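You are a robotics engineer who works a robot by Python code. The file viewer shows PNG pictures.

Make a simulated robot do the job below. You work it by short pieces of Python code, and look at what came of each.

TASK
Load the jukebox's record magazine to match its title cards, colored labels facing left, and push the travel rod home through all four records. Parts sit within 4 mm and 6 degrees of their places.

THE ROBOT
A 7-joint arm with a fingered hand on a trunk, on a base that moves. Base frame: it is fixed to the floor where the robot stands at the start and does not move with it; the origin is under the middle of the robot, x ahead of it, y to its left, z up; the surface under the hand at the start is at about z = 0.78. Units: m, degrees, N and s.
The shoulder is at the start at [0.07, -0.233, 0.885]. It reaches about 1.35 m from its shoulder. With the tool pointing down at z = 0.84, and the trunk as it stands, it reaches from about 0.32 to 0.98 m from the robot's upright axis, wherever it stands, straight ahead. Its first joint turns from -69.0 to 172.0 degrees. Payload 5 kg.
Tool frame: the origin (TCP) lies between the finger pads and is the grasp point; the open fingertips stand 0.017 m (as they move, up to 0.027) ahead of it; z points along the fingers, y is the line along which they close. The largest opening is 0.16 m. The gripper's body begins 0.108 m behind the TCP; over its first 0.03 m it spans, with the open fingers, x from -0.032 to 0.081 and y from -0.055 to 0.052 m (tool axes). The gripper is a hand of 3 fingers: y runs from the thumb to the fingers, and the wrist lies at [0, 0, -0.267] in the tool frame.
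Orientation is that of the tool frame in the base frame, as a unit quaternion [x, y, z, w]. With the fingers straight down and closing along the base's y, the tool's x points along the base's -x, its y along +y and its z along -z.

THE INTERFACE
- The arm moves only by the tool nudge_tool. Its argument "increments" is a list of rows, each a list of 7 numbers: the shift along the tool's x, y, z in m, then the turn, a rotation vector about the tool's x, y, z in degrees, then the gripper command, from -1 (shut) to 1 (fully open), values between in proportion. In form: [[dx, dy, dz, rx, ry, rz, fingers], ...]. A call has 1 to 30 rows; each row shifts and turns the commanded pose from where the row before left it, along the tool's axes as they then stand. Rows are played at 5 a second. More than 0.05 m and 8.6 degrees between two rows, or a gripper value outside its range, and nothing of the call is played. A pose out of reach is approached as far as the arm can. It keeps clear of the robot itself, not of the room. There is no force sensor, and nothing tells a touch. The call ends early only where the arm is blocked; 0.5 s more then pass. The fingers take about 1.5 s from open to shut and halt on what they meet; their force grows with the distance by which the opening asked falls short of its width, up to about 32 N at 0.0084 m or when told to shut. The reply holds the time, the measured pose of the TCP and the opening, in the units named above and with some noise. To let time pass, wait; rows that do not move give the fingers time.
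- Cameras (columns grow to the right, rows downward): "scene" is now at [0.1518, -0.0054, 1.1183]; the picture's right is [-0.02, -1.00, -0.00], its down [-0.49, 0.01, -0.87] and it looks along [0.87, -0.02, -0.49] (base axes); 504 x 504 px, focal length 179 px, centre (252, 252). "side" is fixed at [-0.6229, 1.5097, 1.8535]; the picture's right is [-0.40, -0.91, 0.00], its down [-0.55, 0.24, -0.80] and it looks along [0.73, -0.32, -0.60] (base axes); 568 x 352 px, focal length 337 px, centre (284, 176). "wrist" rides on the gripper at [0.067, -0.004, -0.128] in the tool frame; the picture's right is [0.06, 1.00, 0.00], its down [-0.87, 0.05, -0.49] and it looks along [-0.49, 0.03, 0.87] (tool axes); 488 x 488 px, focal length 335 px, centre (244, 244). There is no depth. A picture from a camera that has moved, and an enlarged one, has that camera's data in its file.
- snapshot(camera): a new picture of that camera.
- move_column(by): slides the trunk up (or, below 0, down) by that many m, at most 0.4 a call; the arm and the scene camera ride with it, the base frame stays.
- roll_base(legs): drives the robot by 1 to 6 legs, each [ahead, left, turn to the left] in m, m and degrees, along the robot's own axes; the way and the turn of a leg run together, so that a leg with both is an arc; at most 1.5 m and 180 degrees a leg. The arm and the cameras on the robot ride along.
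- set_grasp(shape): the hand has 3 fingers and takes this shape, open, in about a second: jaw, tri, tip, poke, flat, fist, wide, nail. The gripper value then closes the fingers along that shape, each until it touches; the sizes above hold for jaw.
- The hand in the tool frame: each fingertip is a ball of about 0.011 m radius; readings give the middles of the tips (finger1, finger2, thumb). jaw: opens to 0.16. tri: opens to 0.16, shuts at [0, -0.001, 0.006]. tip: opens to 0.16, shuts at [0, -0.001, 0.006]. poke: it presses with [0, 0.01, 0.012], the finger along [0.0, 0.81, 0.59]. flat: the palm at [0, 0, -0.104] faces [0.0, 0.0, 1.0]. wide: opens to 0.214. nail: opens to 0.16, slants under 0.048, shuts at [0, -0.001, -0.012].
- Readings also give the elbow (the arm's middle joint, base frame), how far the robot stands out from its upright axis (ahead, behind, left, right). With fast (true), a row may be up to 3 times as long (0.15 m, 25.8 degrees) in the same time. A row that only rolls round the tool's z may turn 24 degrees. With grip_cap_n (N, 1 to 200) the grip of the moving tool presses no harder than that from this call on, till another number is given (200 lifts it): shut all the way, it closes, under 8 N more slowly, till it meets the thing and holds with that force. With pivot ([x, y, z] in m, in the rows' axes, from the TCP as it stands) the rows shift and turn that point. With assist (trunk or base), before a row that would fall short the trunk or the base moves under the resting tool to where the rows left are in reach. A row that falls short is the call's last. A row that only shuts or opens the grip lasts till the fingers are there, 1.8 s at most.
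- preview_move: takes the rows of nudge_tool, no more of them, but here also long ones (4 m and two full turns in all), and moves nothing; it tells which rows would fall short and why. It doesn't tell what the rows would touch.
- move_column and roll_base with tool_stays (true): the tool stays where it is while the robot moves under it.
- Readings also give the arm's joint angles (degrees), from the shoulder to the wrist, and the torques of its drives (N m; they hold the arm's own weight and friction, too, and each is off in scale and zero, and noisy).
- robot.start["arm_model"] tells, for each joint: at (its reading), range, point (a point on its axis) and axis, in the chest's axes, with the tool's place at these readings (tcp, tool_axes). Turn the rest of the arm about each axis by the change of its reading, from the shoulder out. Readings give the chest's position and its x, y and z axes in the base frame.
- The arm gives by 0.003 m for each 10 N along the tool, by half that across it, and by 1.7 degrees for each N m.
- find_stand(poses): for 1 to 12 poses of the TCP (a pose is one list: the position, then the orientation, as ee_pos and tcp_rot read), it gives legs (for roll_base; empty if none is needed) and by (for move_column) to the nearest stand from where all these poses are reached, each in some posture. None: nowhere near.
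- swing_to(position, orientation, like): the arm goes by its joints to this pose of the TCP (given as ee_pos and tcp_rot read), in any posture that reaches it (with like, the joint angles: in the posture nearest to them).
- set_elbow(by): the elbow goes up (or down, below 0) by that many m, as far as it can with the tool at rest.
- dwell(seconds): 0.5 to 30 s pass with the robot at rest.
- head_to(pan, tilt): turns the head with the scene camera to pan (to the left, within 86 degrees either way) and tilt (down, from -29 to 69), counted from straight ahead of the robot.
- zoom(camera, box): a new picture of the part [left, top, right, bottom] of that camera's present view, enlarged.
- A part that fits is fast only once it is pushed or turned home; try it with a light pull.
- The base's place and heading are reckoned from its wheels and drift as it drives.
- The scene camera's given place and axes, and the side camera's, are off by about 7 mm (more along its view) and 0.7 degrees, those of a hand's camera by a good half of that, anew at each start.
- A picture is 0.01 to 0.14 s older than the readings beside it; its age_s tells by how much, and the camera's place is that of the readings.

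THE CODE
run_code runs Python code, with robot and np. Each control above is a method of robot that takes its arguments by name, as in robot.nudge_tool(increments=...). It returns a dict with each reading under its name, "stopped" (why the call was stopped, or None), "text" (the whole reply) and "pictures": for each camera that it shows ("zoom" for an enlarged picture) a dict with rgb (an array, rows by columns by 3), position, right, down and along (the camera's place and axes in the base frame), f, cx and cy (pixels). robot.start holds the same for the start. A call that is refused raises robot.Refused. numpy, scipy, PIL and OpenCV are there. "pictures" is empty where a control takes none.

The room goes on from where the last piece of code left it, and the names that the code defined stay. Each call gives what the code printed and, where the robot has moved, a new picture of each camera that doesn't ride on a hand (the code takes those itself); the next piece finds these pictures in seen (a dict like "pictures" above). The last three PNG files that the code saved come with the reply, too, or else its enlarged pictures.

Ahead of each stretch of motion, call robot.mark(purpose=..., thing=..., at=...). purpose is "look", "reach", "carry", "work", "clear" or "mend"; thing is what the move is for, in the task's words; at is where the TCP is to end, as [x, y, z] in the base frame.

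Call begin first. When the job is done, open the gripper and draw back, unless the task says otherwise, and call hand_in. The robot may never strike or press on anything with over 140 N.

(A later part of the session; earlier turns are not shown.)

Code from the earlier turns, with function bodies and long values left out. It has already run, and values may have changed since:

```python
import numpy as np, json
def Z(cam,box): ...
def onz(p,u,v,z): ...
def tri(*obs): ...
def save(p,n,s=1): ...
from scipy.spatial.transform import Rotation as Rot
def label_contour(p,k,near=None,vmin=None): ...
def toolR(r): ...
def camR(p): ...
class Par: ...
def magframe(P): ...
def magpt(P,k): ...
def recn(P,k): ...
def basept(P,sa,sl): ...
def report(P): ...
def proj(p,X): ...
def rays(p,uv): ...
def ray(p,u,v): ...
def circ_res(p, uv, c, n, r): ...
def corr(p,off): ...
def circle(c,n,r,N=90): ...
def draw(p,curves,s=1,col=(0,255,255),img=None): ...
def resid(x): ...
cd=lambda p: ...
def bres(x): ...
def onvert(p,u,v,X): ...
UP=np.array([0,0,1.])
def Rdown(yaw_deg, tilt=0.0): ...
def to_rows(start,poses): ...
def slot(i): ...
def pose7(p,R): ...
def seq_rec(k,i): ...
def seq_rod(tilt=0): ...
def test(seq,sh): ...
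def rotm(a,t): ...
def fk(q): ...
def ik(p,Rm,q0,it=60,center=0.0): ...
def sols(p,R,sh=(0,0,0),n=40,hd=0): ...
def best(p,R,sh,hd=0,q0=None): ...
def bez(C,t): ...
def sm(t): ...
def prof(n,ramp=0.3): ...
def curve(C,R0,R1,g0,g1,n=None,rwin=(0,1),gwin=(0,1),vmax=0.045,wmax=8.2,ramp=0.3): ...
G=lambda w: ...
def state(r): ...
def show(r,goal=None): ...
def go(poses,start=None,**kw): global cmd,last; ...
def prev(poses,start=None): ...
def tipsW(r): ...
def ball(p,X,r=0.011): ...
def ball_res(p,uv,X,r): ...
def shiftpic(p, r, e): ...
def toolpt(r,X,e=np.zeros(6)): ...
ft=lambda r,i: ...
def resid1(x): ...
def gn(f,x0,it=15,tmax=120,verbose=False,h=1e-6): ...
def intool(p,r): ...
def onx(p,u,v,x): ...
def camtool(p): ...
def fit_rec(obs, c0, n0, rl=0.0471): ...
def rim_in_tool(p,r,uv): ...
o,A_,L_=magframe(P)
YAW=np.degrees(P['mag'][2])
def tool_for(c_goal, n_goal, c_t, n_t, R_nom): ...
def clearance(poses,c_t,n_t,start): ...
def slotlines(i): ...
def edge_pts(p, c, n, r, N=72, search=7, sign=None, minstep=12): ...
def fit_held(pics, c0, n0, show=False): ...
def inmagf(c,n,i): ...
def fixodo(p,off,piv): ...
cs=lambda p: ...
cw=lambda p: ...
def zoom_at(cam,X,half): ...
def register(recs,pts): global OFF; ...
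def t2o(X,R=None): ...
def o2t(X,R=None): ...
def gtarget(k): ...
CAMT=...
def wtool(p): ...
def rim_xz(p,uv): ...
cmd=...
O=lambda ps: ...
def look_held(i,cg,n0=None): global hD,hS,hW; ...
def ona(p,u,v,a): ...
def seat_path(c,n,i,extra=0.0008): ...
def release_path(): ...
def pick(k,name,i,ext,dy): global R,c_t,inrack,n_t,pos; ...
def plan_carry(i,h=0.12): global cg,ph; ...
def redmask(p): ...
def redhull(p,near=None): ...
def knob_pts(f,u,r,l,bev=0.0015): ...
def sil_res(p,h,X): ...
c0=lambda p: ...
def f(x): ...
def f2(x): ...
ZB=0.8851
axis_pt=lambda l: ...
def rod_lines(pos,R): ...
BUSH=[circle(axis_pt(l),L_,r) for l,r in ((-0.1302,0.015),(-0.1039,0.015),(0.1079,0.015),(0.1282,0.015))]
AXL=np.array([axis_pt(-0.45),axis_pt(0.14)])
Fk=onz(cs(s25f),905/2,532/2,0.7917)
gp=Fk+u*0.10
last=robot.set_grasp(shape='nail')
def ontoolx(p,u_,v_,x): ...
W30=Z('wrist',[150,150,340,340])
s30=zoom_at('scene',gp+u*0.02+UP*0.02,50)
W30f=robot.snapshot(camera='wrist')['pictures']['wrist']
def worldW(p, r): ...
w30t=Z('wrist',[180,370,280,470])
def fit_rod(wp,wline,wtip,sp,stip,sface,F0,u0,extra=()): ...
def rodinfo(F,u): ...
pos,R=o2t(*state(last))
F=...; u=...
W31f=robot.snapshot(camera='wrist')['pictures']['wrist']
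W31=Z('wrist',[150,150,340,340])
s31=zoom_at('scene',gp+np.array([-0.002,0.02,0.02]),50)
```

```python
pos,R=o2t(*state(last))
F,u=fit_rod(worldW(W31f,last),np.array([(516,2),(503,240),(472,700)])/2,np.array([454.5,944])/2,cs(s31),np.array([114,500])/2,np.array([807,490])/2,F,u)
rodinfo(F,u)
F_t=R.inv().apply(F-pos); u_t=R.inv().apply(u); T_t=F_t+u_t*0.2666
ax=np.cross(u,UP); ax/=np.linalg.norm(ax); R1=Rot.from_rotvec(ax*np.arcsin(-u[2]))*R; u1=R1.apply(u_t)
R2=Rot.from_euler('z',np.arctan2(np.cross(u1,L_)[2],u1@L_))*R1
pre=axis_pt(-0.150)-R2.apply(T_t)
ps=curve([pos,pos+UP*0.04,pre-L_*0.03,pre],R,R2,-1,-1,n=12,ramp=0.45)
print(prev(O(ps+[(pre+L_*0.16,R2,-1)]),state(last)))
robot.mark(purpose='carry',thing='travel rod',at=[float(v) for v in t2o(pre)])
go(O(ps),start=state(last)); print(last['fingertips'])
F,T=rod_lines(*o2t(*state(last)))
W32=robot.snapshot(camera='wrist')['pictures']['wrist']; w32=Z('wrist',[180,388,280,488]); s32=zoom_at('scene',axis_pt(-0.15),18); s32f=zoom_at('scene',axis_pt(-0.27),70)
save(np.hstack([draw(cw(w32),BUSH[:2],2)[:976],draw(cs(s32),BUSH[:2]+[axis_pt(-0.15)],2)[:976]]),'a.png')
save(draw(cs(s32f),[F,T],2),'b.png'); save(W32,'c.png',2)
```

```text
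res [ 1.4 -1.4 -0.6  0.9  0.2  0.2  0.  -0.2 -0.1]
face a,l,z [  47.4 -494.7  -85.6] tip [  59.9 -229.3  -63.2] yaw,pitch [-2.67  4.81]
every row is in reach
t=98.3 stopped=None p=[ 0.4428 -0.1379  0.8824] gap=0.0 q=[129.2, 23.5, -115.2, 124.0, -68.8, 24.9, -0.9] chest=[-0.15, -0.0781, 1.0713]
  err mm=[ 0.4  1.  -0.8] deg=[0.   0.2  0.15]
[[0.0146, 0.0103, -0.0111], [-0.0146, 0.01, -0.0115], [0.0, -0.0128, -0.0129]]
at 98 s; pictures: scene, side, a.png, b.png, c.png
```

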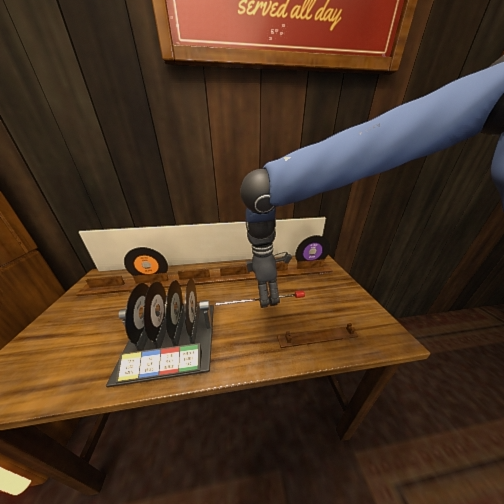

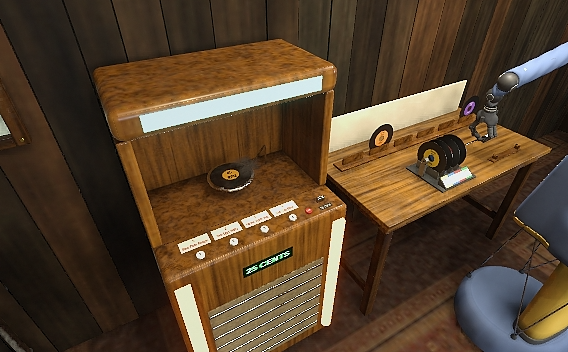

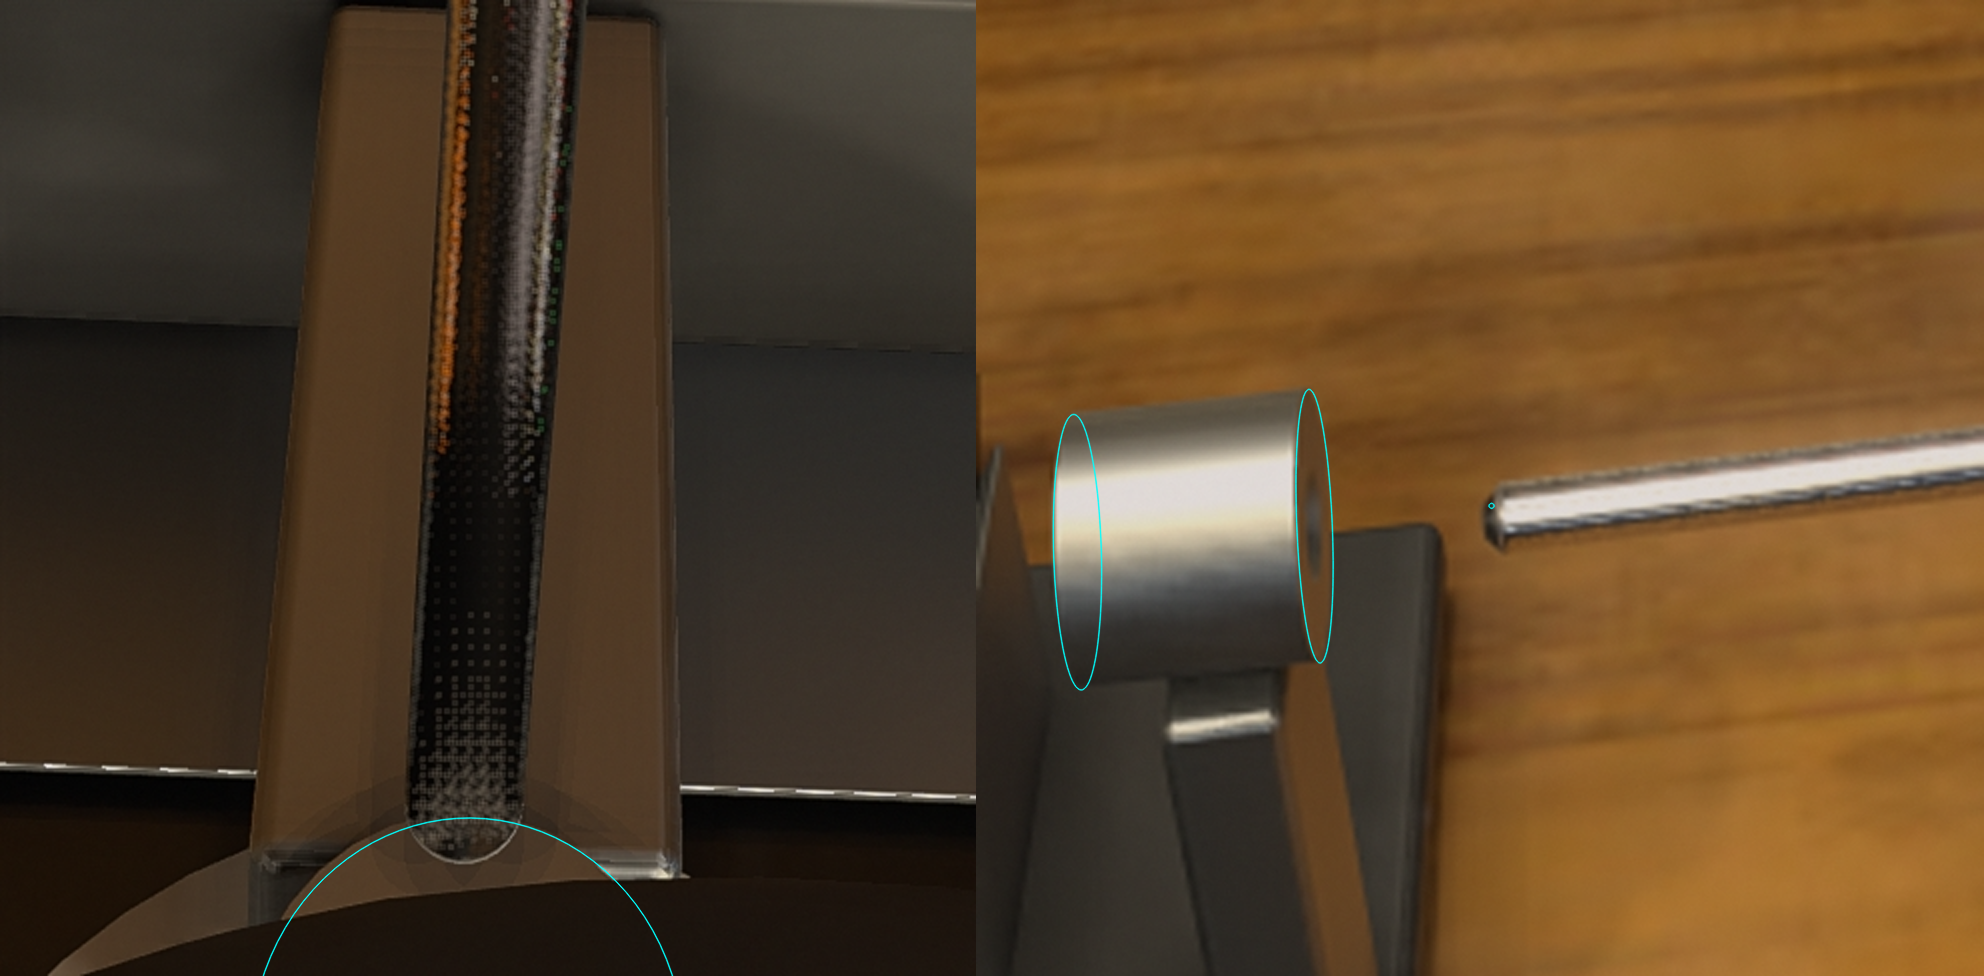

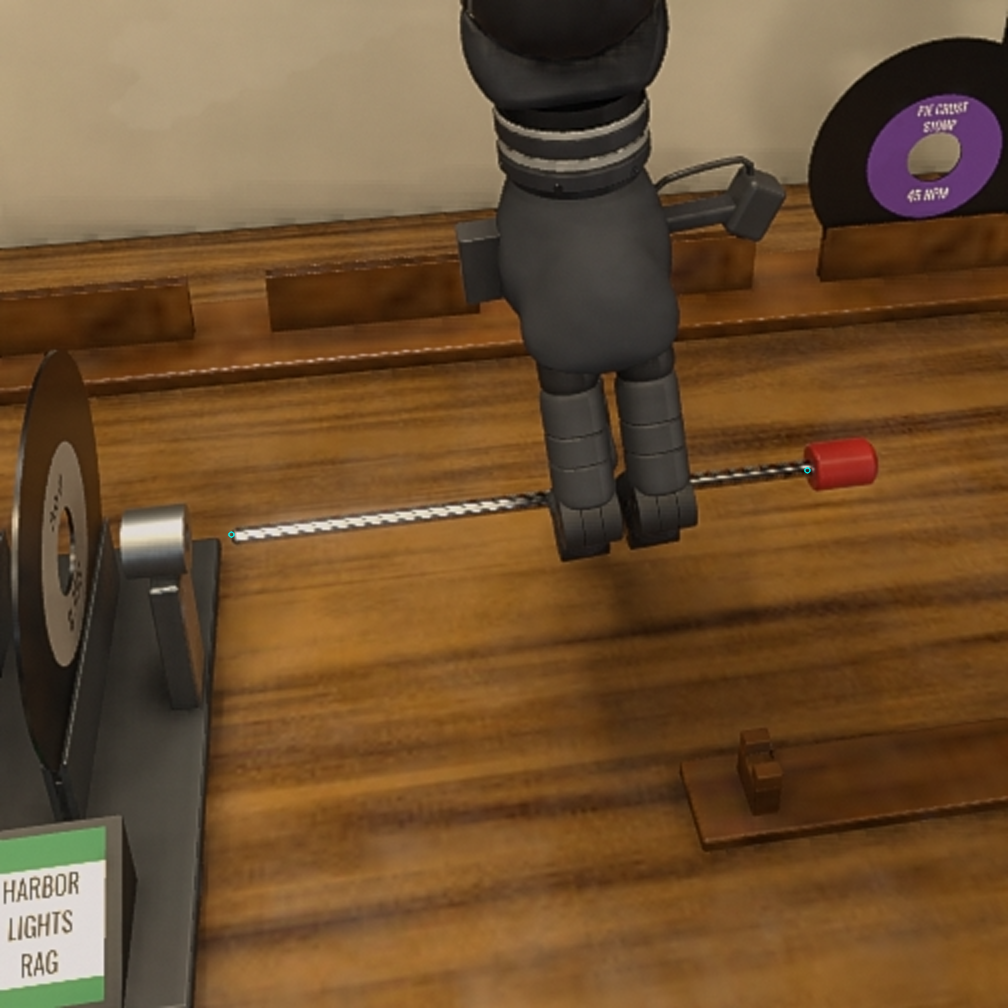

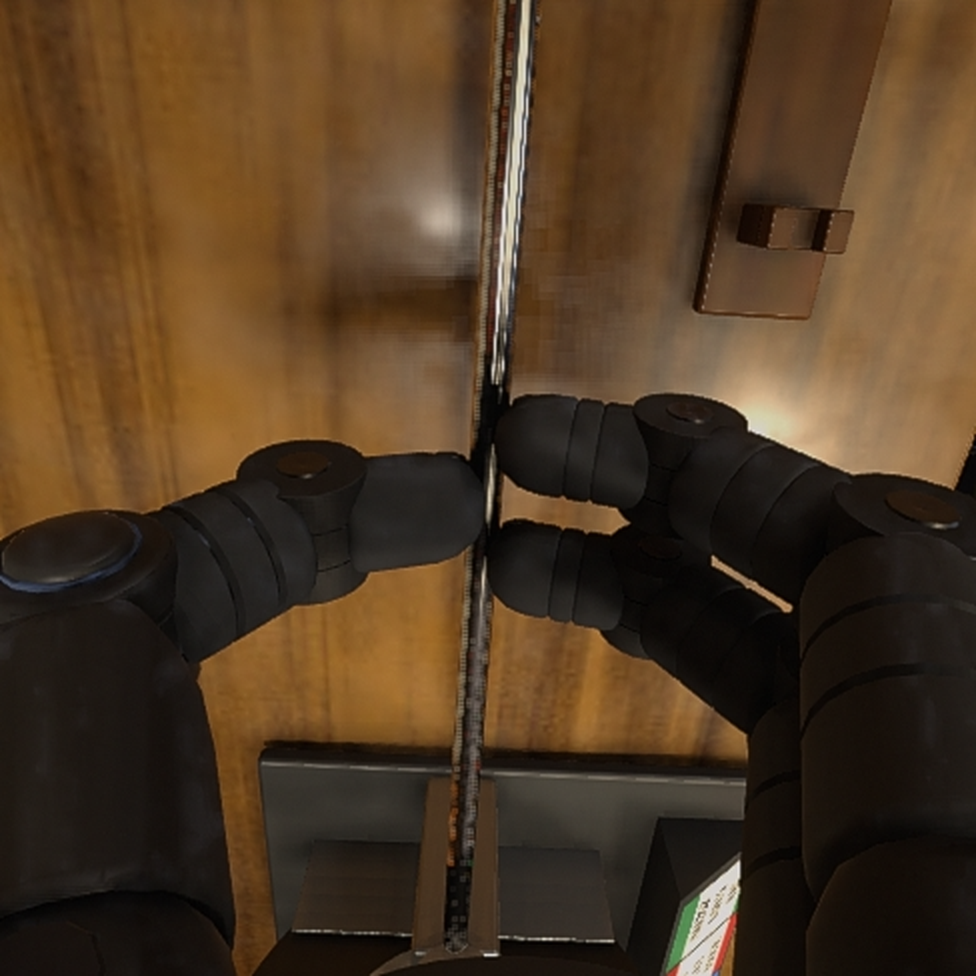

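```python
k32=zoom_at('scene',F,18)
save(np.hstack([draw(cs(s32),[AXL],2)[400:640],]),'a.png',1.5); save(draw(cs(k32),[AXL],2),'b.png')
wp_=cw(W32); w32c=cw(w32)
# post centre as the wrist picture shows it, against the model
for uv,z in (((252+682)/2,835),0.869),(((335+660)/2,20),0.792):
    o_,d=ray(w32c,uv[0]/2,uv[1]/2); X=o_+d*(-0.130-(o_-o)@L_)/(d@L_); print('post a,z',(X-o)@A_*1e3,X[2])
for p,uv in ((w32c,(465.5,810)),(w32c,(517,5)),(wp_,(503,240)),(wp_,(516,2))):
    X=onz(p,uv[0]/2,uv[1]/2,ZB-0.001); print('rod a,l',(X-o)@A_*1e3,(X-o)@L_*1e3)
```

```text
post a,z 0.6731850500311767 0.8711958285947161
post a,z 0.9949138398889585 0.7977721241624851
rod a,l 1.2677642673369414 -153.99826996141886
rod a,l 1.5163003784274867 -227.14281882026614
rod a,l 1.4796402204392674 -368.3132787055314
rod a,l 2.0457620918446984 -406.1222935131353
at 98 s; pictures: a.png, b.png
```

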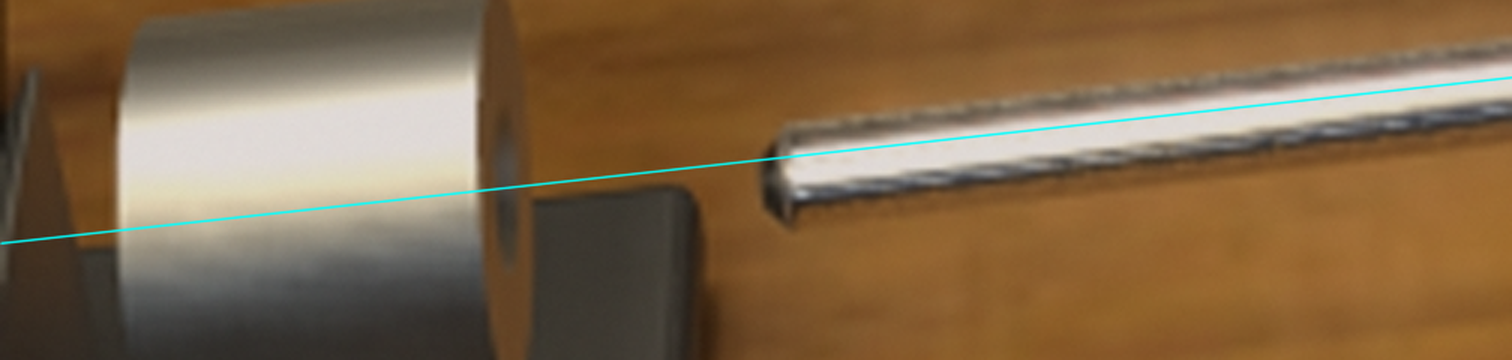

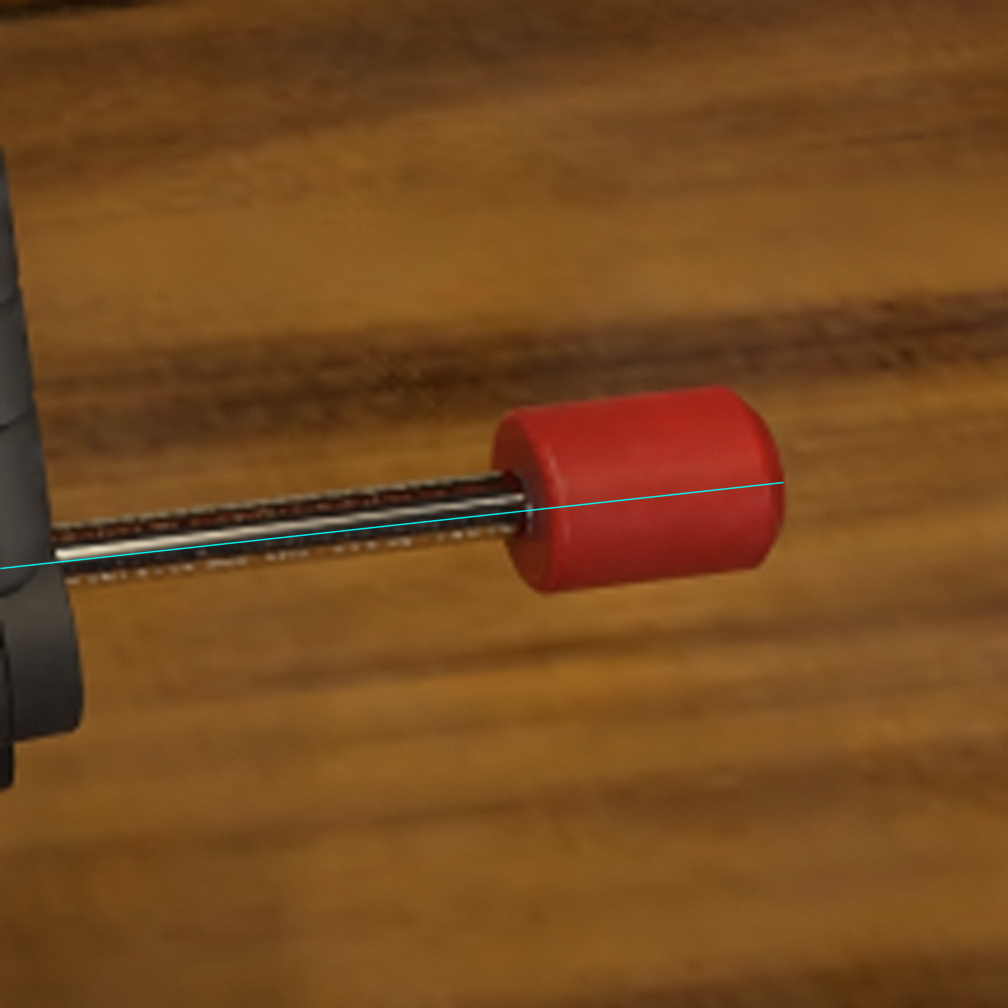

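```python
def realign(dT,dF,lT):
    # dT,dF: measured (a,z) offsets of tip and knob face; returns the corrected true tool pose
    p0,R0=o2t(*cmd)
    T=axis_pt(lT)+A_*dT[0]+UP*dT[1]; F=axis_pt(lT-0.2666)+A_*dF[0]+UP*dF[1]
    u=(T-F)/np.linalg.norm(T-F); dR=Rot.from_rotvec(np.cross(u,L_))
    return axis_pt(lT)+dR.apply(p0-T),dR*R0
p0,R0=o2t(*cmd); p1,R1=realign((0.00055,-0.0028),(0.0011,0.0002),-0.1495)
half=Rot.from_rotvec((R1*R0.inv()).as_rotvec()*0.6)*R0
ps=[(p0+(p1-p0)*0.6+L_*0.003,half,-1)]+[(p1+L_*d,R1,-1) for d in (0.008,0.013,0.018,0.023,0.029,0.037,0.046,0.053,0.056)]
robot.mark(purpose='work',thing='travel rod',at=[float(v) for v in t2o(p1+L_*0.157)])
go(O(ps)); print(last['fingertips'])
F,T=rod_lines(*o2t(*state(last)))
W33=robot.snapshot(camera='wrist')['pictures']['wrist']; s33=zoom_at('scene',axis_pt(-0.12),18); s33f=zoom_at('scene',axis_pt(-0.22),70)
save(draw(cs(s33),[AXL],2),'a.png'); save(draw(cs(s33f),[F,T],2),'b.png'); save(W33,'c.png',2)
```

```text
t=100.7 stopped=None p=[ 0.4345 -0.0825  0.883 ] gap=0.0 q=[128.0, 18.7, -112.5, 122.1, -67.8, 25.6, 3.3] chest=[-0.1493, -0.0782, 1.0704]
  err mm=[-0.5  0.9 -1.1] deg=[-0.07  0.24  0.27]
[[0.0146, 0.0103, -0.0111], [-0.0153, 0.0099, -0.0105], [0.0, -0.0128, -0.0129]]
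at 101 s; pictures: scene, side, a.png, b.png, c.png
```

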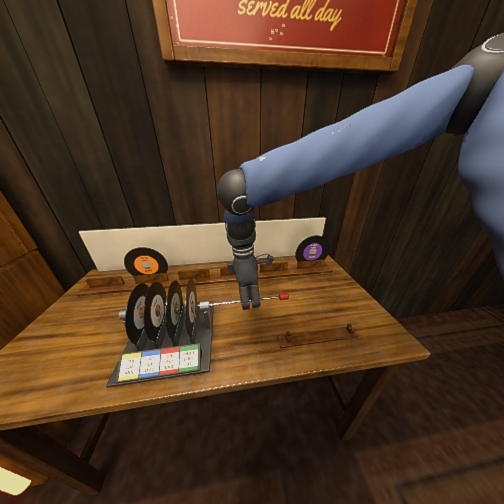

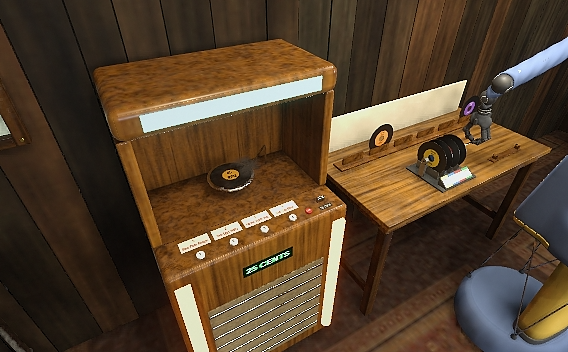

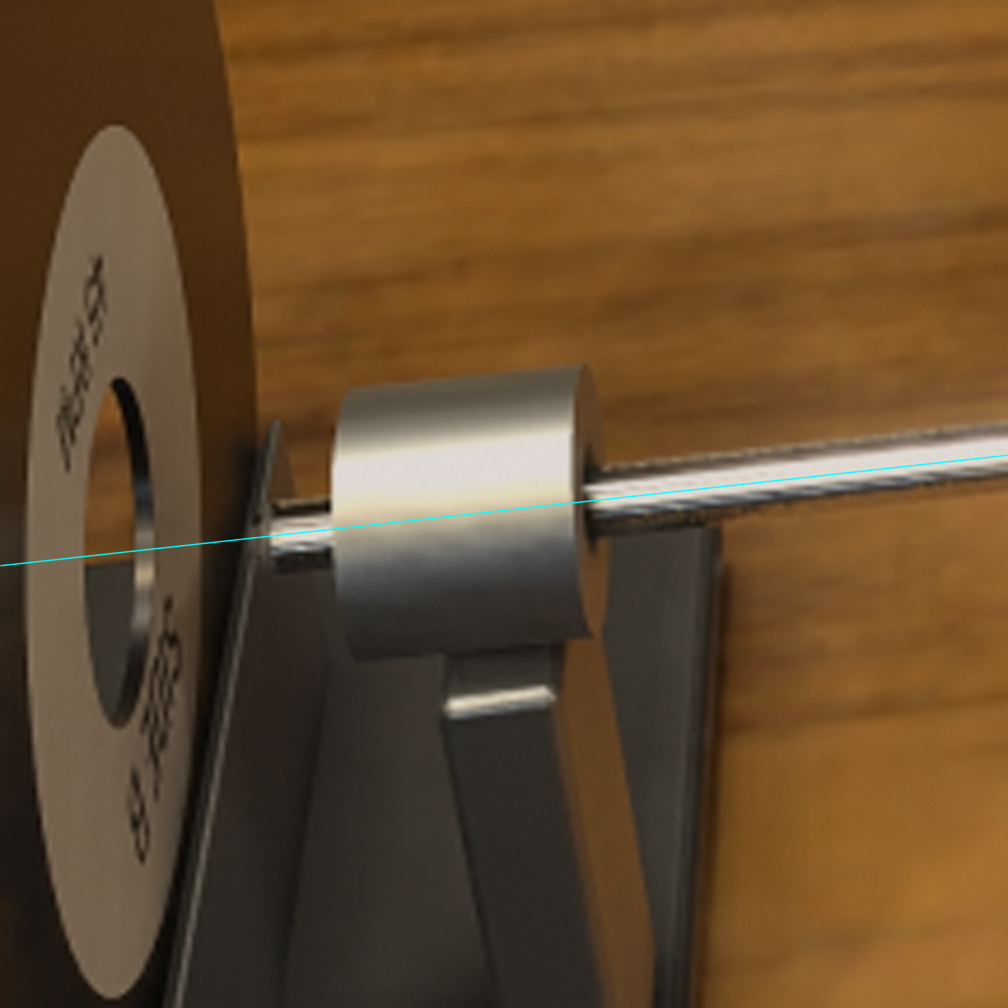

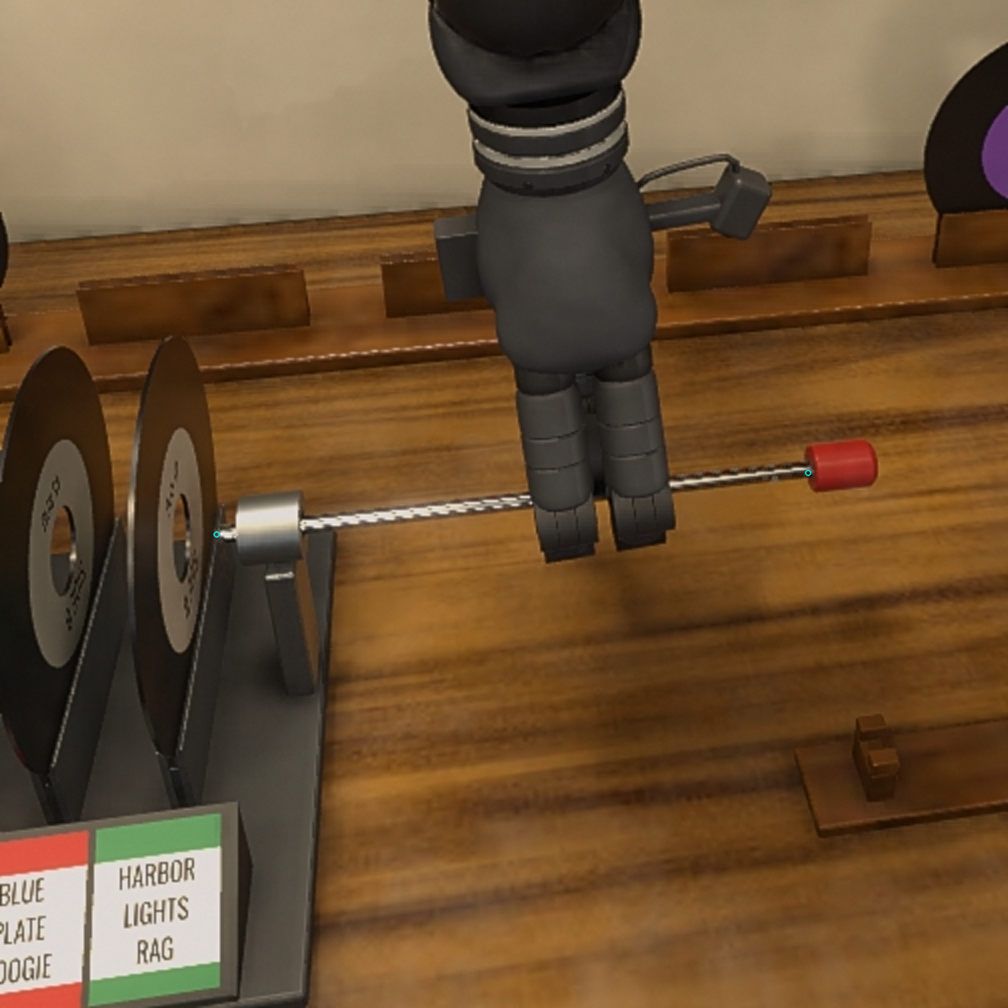

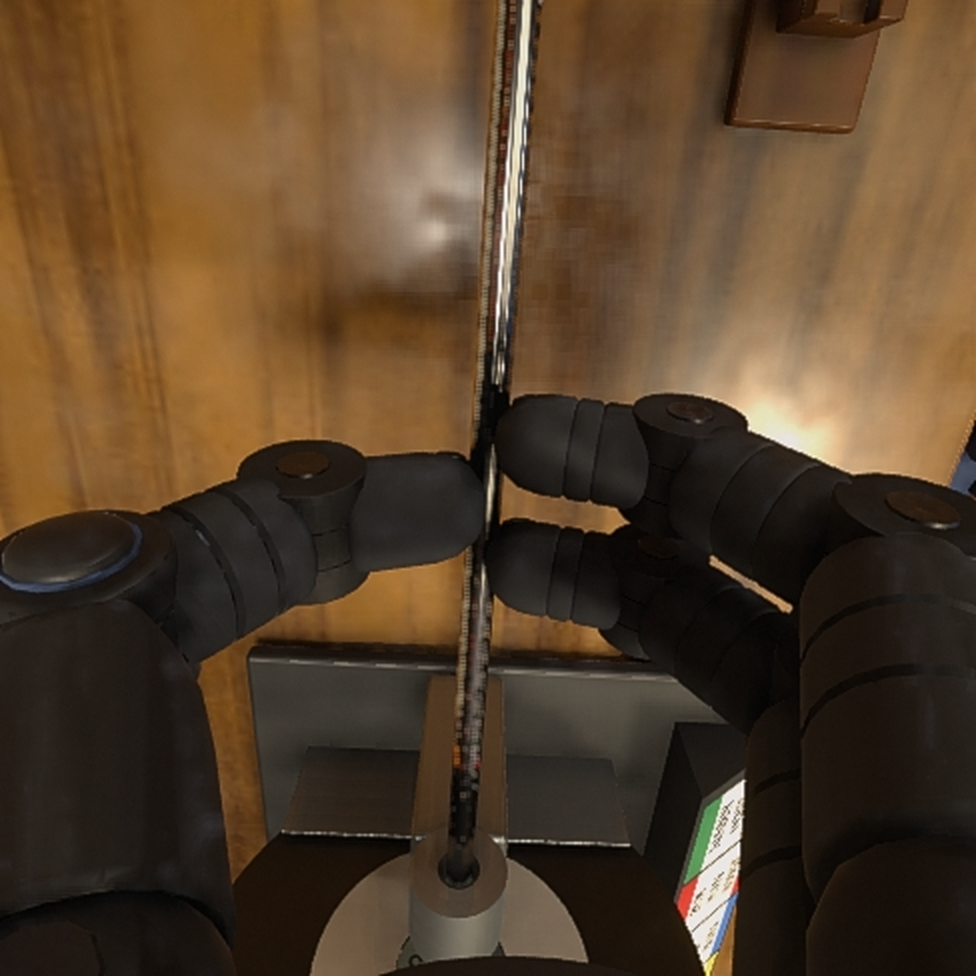

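```python
p0,R0=o2t(*cmd); print((o2t(state(last)[0])-o)@L_)
end=p0+L_*0.097+UP*0.0005
ps=curve([p0,end],R0,R0,-1,-1,n=9,ramp=0.3)
robot.mark(purpose='work',thing='travel rod',at=[float(v) for v in t2o(end)])
go(O(ps)); print(last['fingertips'])
F,T=rod_lines(*o2t(*state(last)))
W34=robot.snapshot(camera='wrist')['pictures']['wrist']; s34f=zoom_at('scene',axis_pt(-0.11),60)
save(draw(cs(s34f),[F,T],2),'b.png'); save(W34,'c.png',2)
```

```text
-0.2601042040116934
t=103.1 stopped=None p=[0.4243 0.0137 0.8827] gap=0.0 q=[126.6, 9.5, -109.0, 116.8, -67.2, 27.2, 8.6] chest=[-0.15, -0.0793, 1.0711]
  err mm=[ 0.7  0.7 -1.9] deg=[-0.15  0.15  0.27]
[[0.0146, 0.0103, -0.0111], [-0.0153, 0.0099, -0.0105], [0.0, -0.0128, -0.0129]]
at 103 s; pictures: scene, side, b.png, c.png
```

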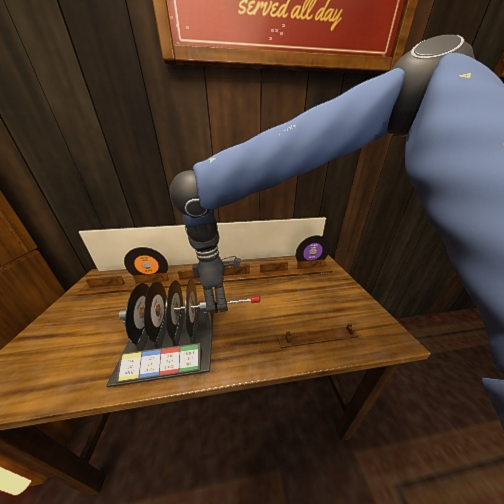

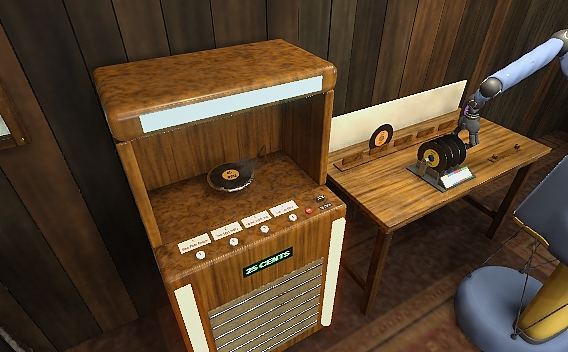

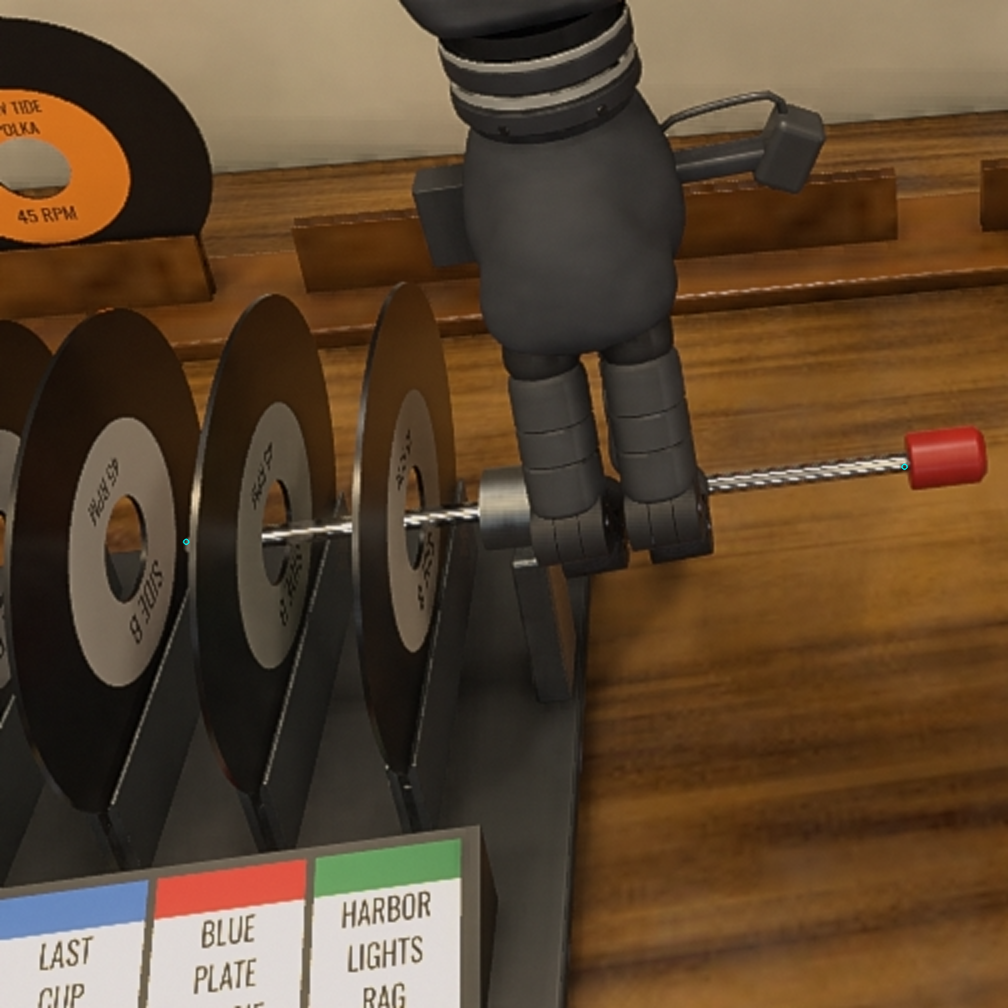

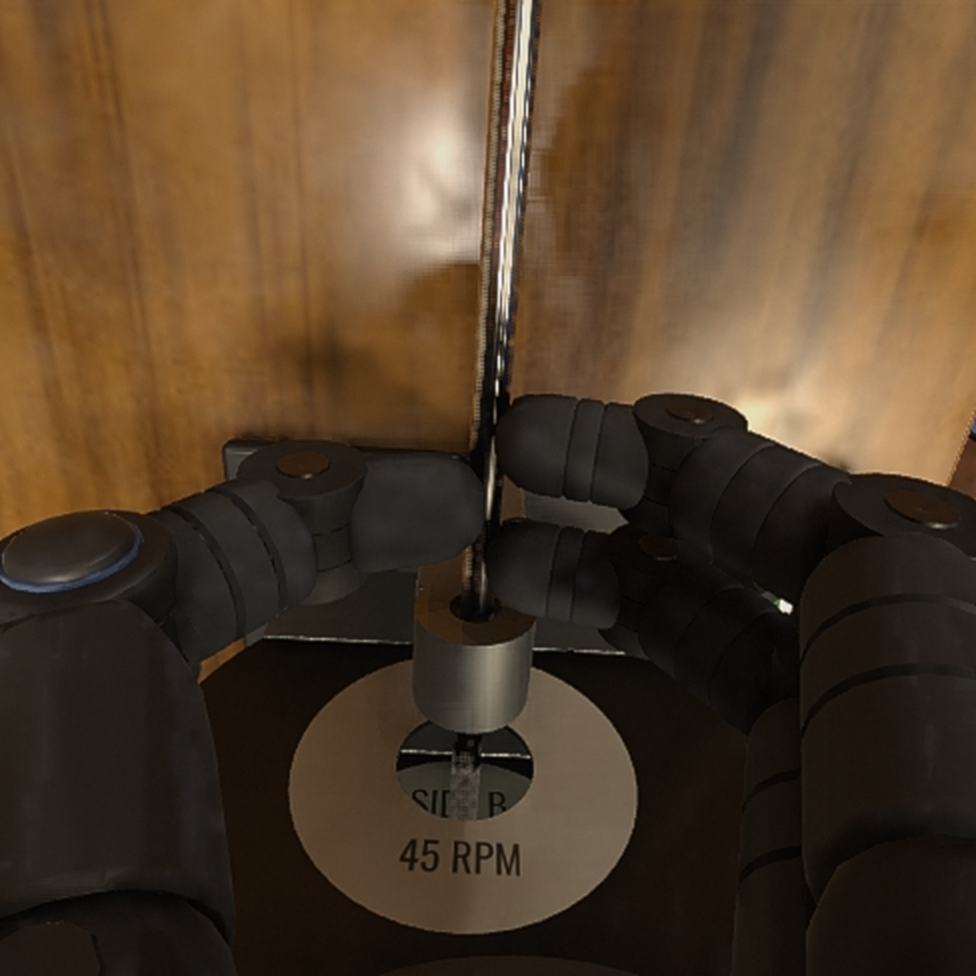

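```python
PSI=21.2; M_t=np.array([-0.0075,-0.001,-0.012]); RK=Rdown(YAW+90+PSI)
p0,R0=o2t(*cmd)
lF=(F-o)@L_; print('face l',lF)
tgt=axis_pt(lF-0.0125)-UP*0.004-A_*0.003-RK.apply(M_t)
ps=[(p0,R0,G(0.044))]+curve([p0,tgt],R0,RK,G(0.044),G(0.044),n=7,rwin=(0.15,1),ramp=0.3)
worst=9
for p_,R_,g_ in ps[1:]:
    for t_ in ([0.015,0.032,-0.012],[-0.015,0.032,-0.012],[0,-0.034,-0.012]):
        X=p_+R_.apply(t_); l=(X-o)@L_; r_=np.hypot((X-o)@A_,X[2]-(ZB-0.004))
        dl=max(0,l-lF,(lF-0.03)-l); worst=min(worst,np.hypot(dl,max(0,r_-0.011))-0.0105)
print('least gap to the knob',worst,prev(O(ps+[(tgt+L_*0.135,RK,0)])))
robot.mark(purpose='reach',thing='travel rod knob',at=[float(v) for v in t2o(tgt)])
go(O(ps)); print(last['fingertips'])
W35=robot.snapshot(camera='wrist')['pictures']['wrist']; w35=Z('wrist',[170,170,330,330]); s35f=zoom_at('scene',axis_pt(-0.14),62)
save(draw(cs(s35f),[AXL],2),'b.png'); save(W35,'c.png',2); save(w35,'a.png',2)
```

```text
face l -0.2629441788228478
least gap to the knob 0.006353475635685184 every row is in reach
t=106.0 stopped=None p=[ 0.4389 -0.1051  0.8682] gap=0.0418 q=[127.5, 23.4, -114.8, 124.1, -63.8, 23.4, -19.1] chest=[-0.1494, -0.0795, 1.0708]
  err mm=[ 0.9 -0.2 -0.9] deg=[ 0.16  0.04 -0.02]
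[[0.0148, 0.0328, -0.0108], [-0.0145, 0.0334, -0.0108], [0.0004, -0.0342, -0.0135]]
at 106 s; pictures: scene, side, b.png, c.png, a.png
```

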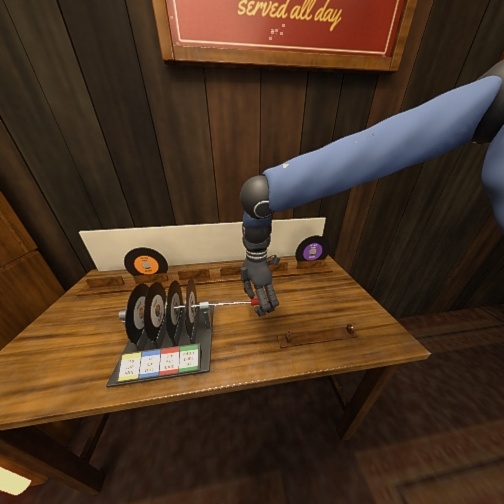

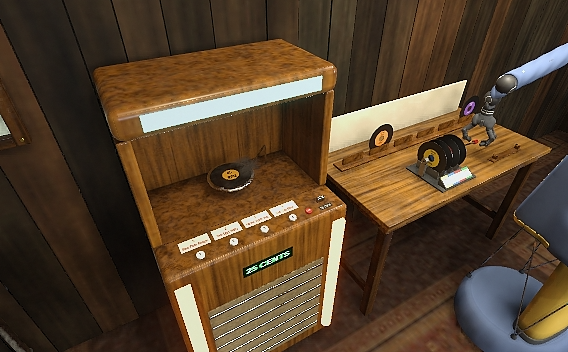

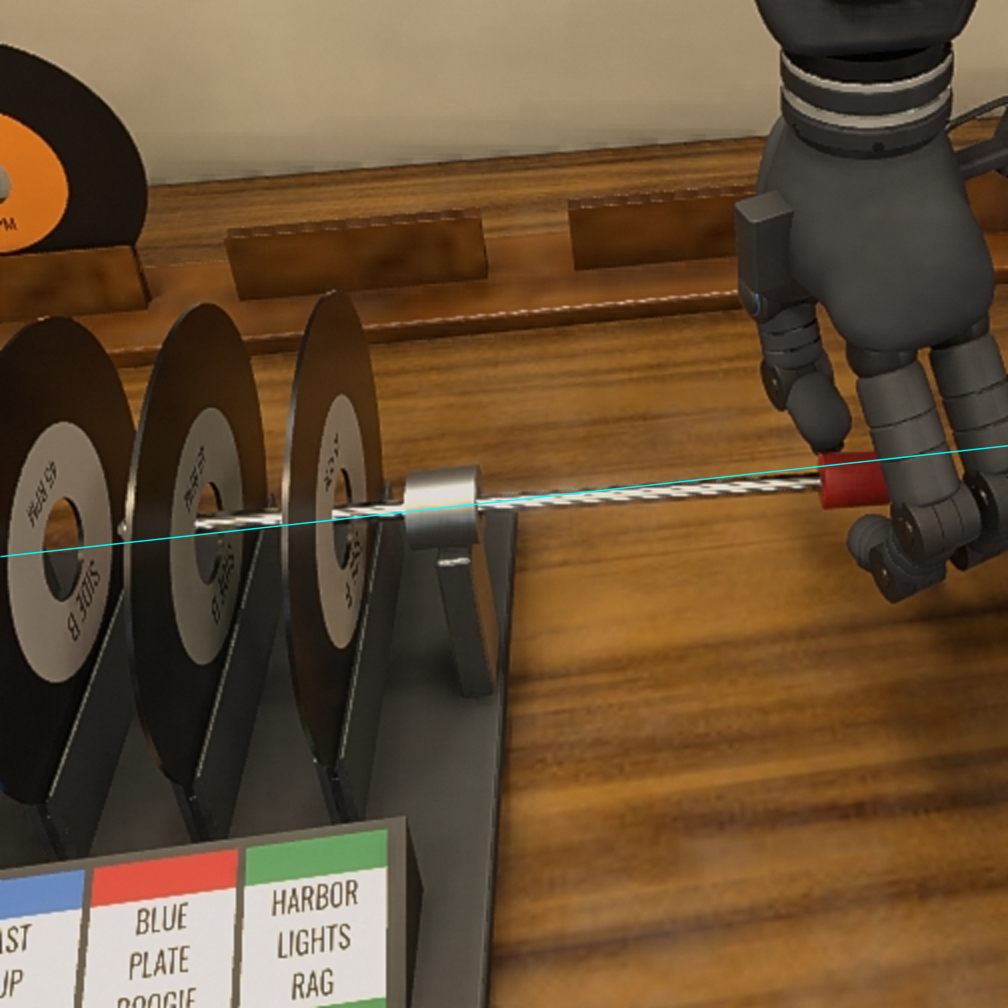

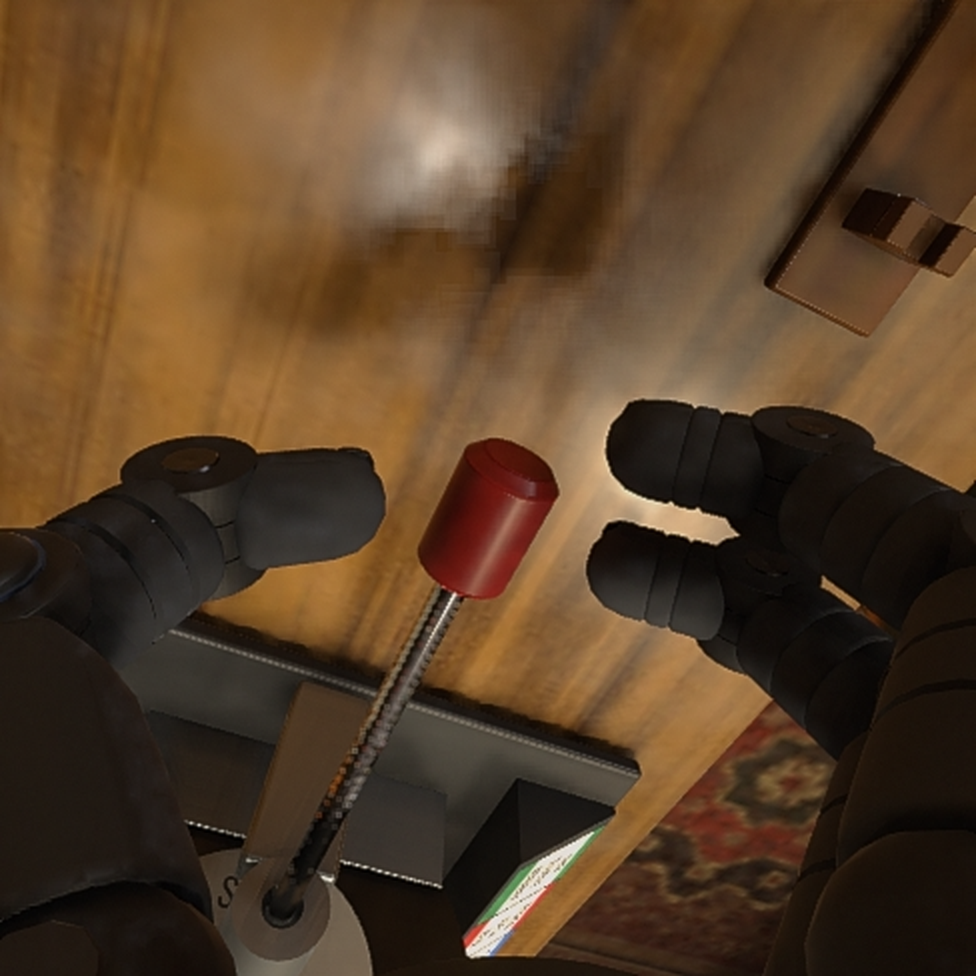

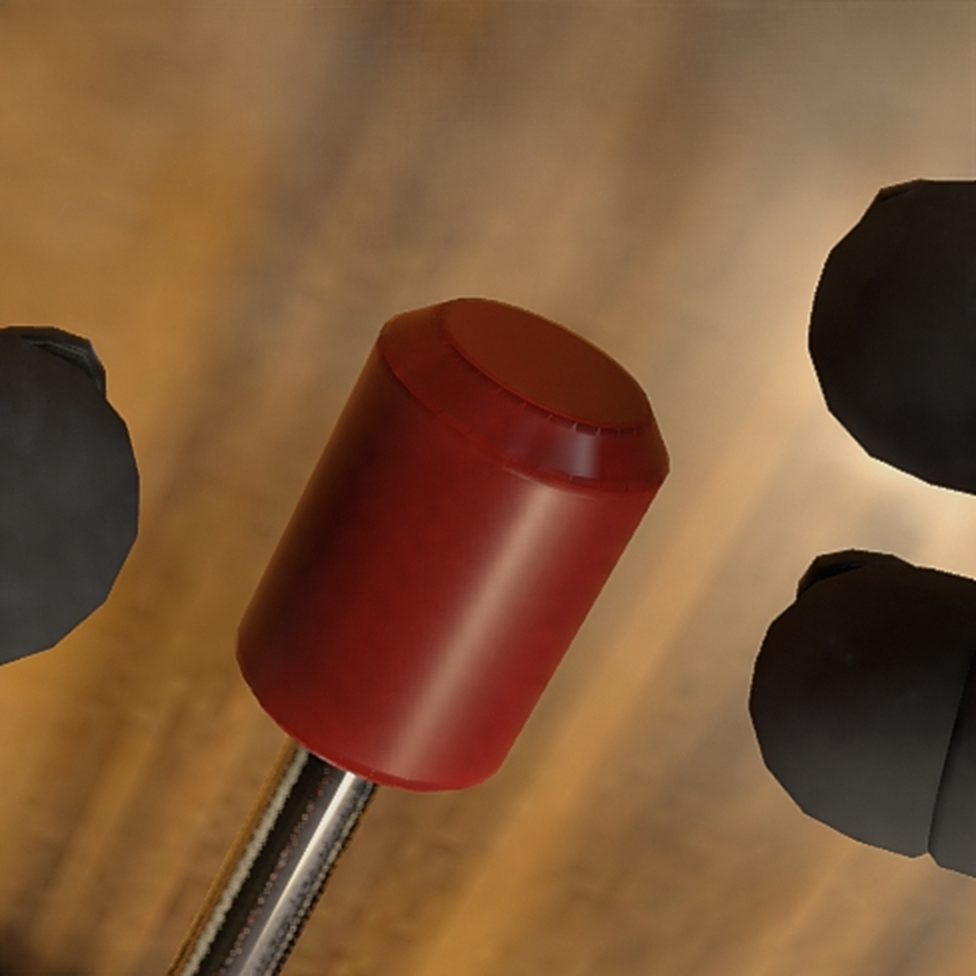

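```python
pos,R=o2t(*state(last))
def fit_knob(q,u0,F0,endpts,chpts,frontpts,extra=None):
    a=np.cross(u0,[0,0,1.]); a/=np.linalg.norm(a); b=np.cross(a,u0)
    U=lambda x:(u0+a*x[3]+b*x[4])/np.linalg.norm(u0+a*x[3]+b*x[4])
    def near(uv,c,u,r):
        C=proj(q,circle(c,u,r,720)); return np.array([np.sqrt(((C-p_)**2).sum(1).min()+0.25) for p_ in np.array(uv)/2])
    def f(x):
        F=x[:3];u=U(x); r=[near(endpts,F-u*0.0293,u,0.008),near(chpts,F-u*0.0258,u,0.011),near(frontpts,F-u*0.001,u,0.011),x[3:5]/0.01]
        if extra: r.append(extra(F,u))
        return np.concatenate(r)
    x,r,s=gn(f,[*F0,0,0],it=40,h=2e-5); print(np.round(r,1),s); return x[:3],U(x)
u0=R.inv().apply((L_+UP*0.07)/np.linalg.norm(L_+UP*0.07)); F0=R.inv().apply(axis_pt(lF)-UP*0.0095-pos)
Ft,ut=fit_knob(wtool(w35),u0,F0,[(441,318),(468,298),(560,325),(650,420),(610,432),(520,402)],[(381,340),(669,465),(600,491),(500,460),(420,400)],[(237,650),(300,738),(380,775),(497,765)])
print('tool',F0,Ft,ut); Fw=pos+R.apply(Ft); rodinfo(Fw,R.apply(ut))
X=ona(cs(s35f),822/2,482/2,(Fw-o)@A_); print('scene l,z',X[0],X[1]-ZB)
save(draw(wtool(w35),[circle(Ft-ut*s_,ut,r_) for s_,r_ in((0.001,.011),(0.0258,.011),(0.0293,.008))],2),'a.png')
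```

```text
[ 0.5  0.5  0.7  0.7  1.8  3.6  1.3  1.3  3.1  0.7  2.3  0.7  2.6  0.6
  1.8 -2.   0.3] [0.0003 0.0001 0.0005 0.0051 0.0066]
tool [-0.0186 -0.0076 -0.0073] [-0.0163 -0.0055 -0.0118] [-0.923  -0.3795 -0.0636]
face a,l,z [  -1.1 -265.9   -5.1] tip [ 4.3  0.1 12.6] yaw,pitch [-1.17  3.8 ]
scene l,z -0.2650619853375606 -0.007428654986057381
at 106 s; pictures: a.png
```

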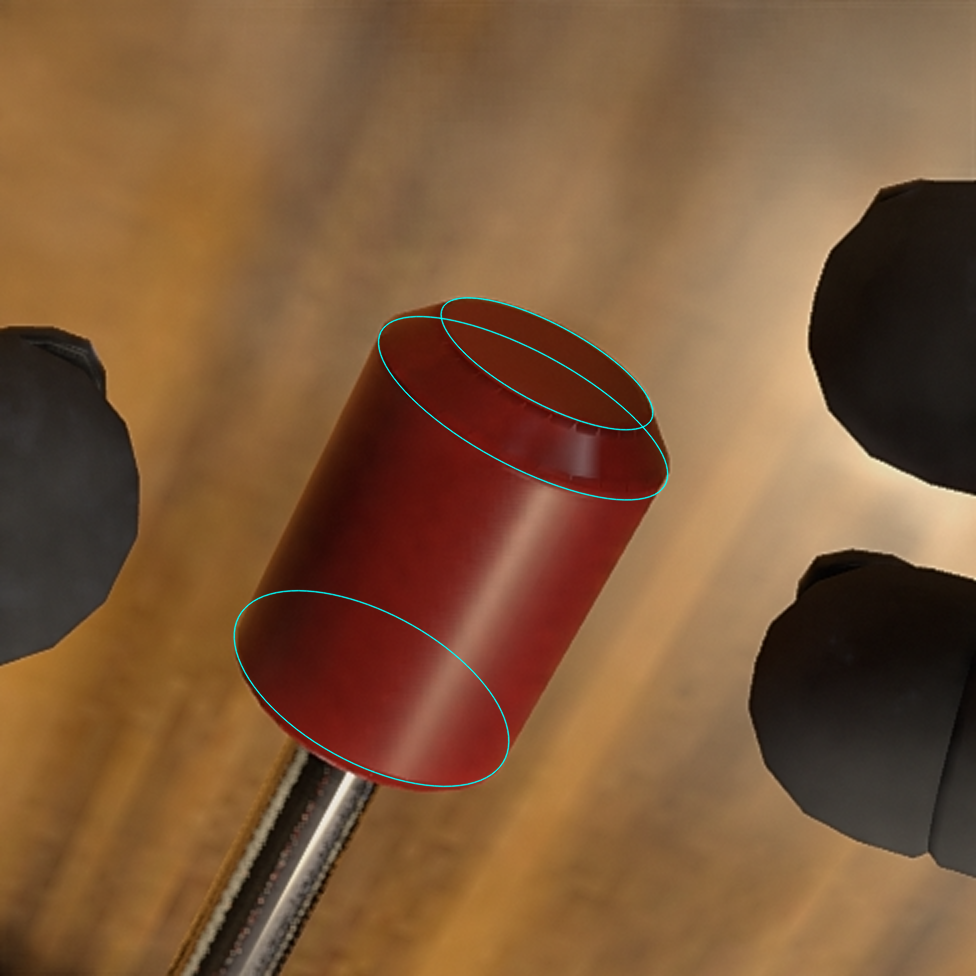

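```python
g=cmd[0]+cmd[1].apply([0.0014,0.0002,0.0028]); GK=G(0.013)
robot.mark(purpose='reach',thing='travel rod knob',at=[float(v) for v in g])
go([(g,cmd[1],G(0.03)),(g,cmd[1],GK)],grip_cap_n=15); print(last['fingertips'])
w36=Z('wrist',[170,170,330,330])
p0,R0=o2t(*cmd); off=UP*0.0077+A_*0.0012
ps=[(p0+off*f_+L_*d,R0,GK) for f_,d in ((0.4,0.001),(0.85,0.005),(1,0.013),(1,0.025),(1,0.038),(1,0.049),(1,0.055))]
robot.mark(purpose='work',thing='travel rod',at=[float(v) for v in t2o(p0+off+L_*0.135)])
go(O(ps)); print(last['fingertips'])
W37=robot.snapshot(camera='wrist')['pictures']['wrist']; w37=Z('wrist',[170,170,330,330]); s37f=zoom_at('scene',axis_pt(-0.075),58)
save(draw(cs(s37f),[AXL],2),'b.png'); save(draw(cw(W37),[AXL]+BUSH[:2],2),'c.png'); save(np.hstack([w36['rgb'],w37['rgb']]),'a.png',1.5)
```

```text
t=107.7 stopped=None p=[ 0.4386 -0.1066  0.8668] gap=0.0136 q=[127.4, 23.5, -114.9, 124.2, -63.8, 23.1, -19.2] chest=[-0.1494, -0.0795, 1.0708]
  err mm=[ 0.1 -0.3  0.5] deg=[-0.   -0.   -0.18]
[[0.0153, 0.0136, -0.0135], [-0.0148, 0.0155, -0.0116], [-0.0003, -0.0215, -0.0142]]
t=109.6 stopped=None p=[ 0.4326 -0.0499  0.8729] gap=0.0129 q=[127.3, 18.0, -112.7, 121.7, -62.9, 24.6, -15.1] chest=[-0.1492, -0.0781, 1.0699]
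  err mm=[-0.7  1.6 -1.1] deg=[-0.16 -0.04 -0.18]
[[0.0153, 0.0143, -0.0109], [-0.0149, 0.0162, -0.0111], [-0.0003, -0.022, -0.0138]]
at 110 s; pictures: scene, side, b.png, c.png, a.png
```

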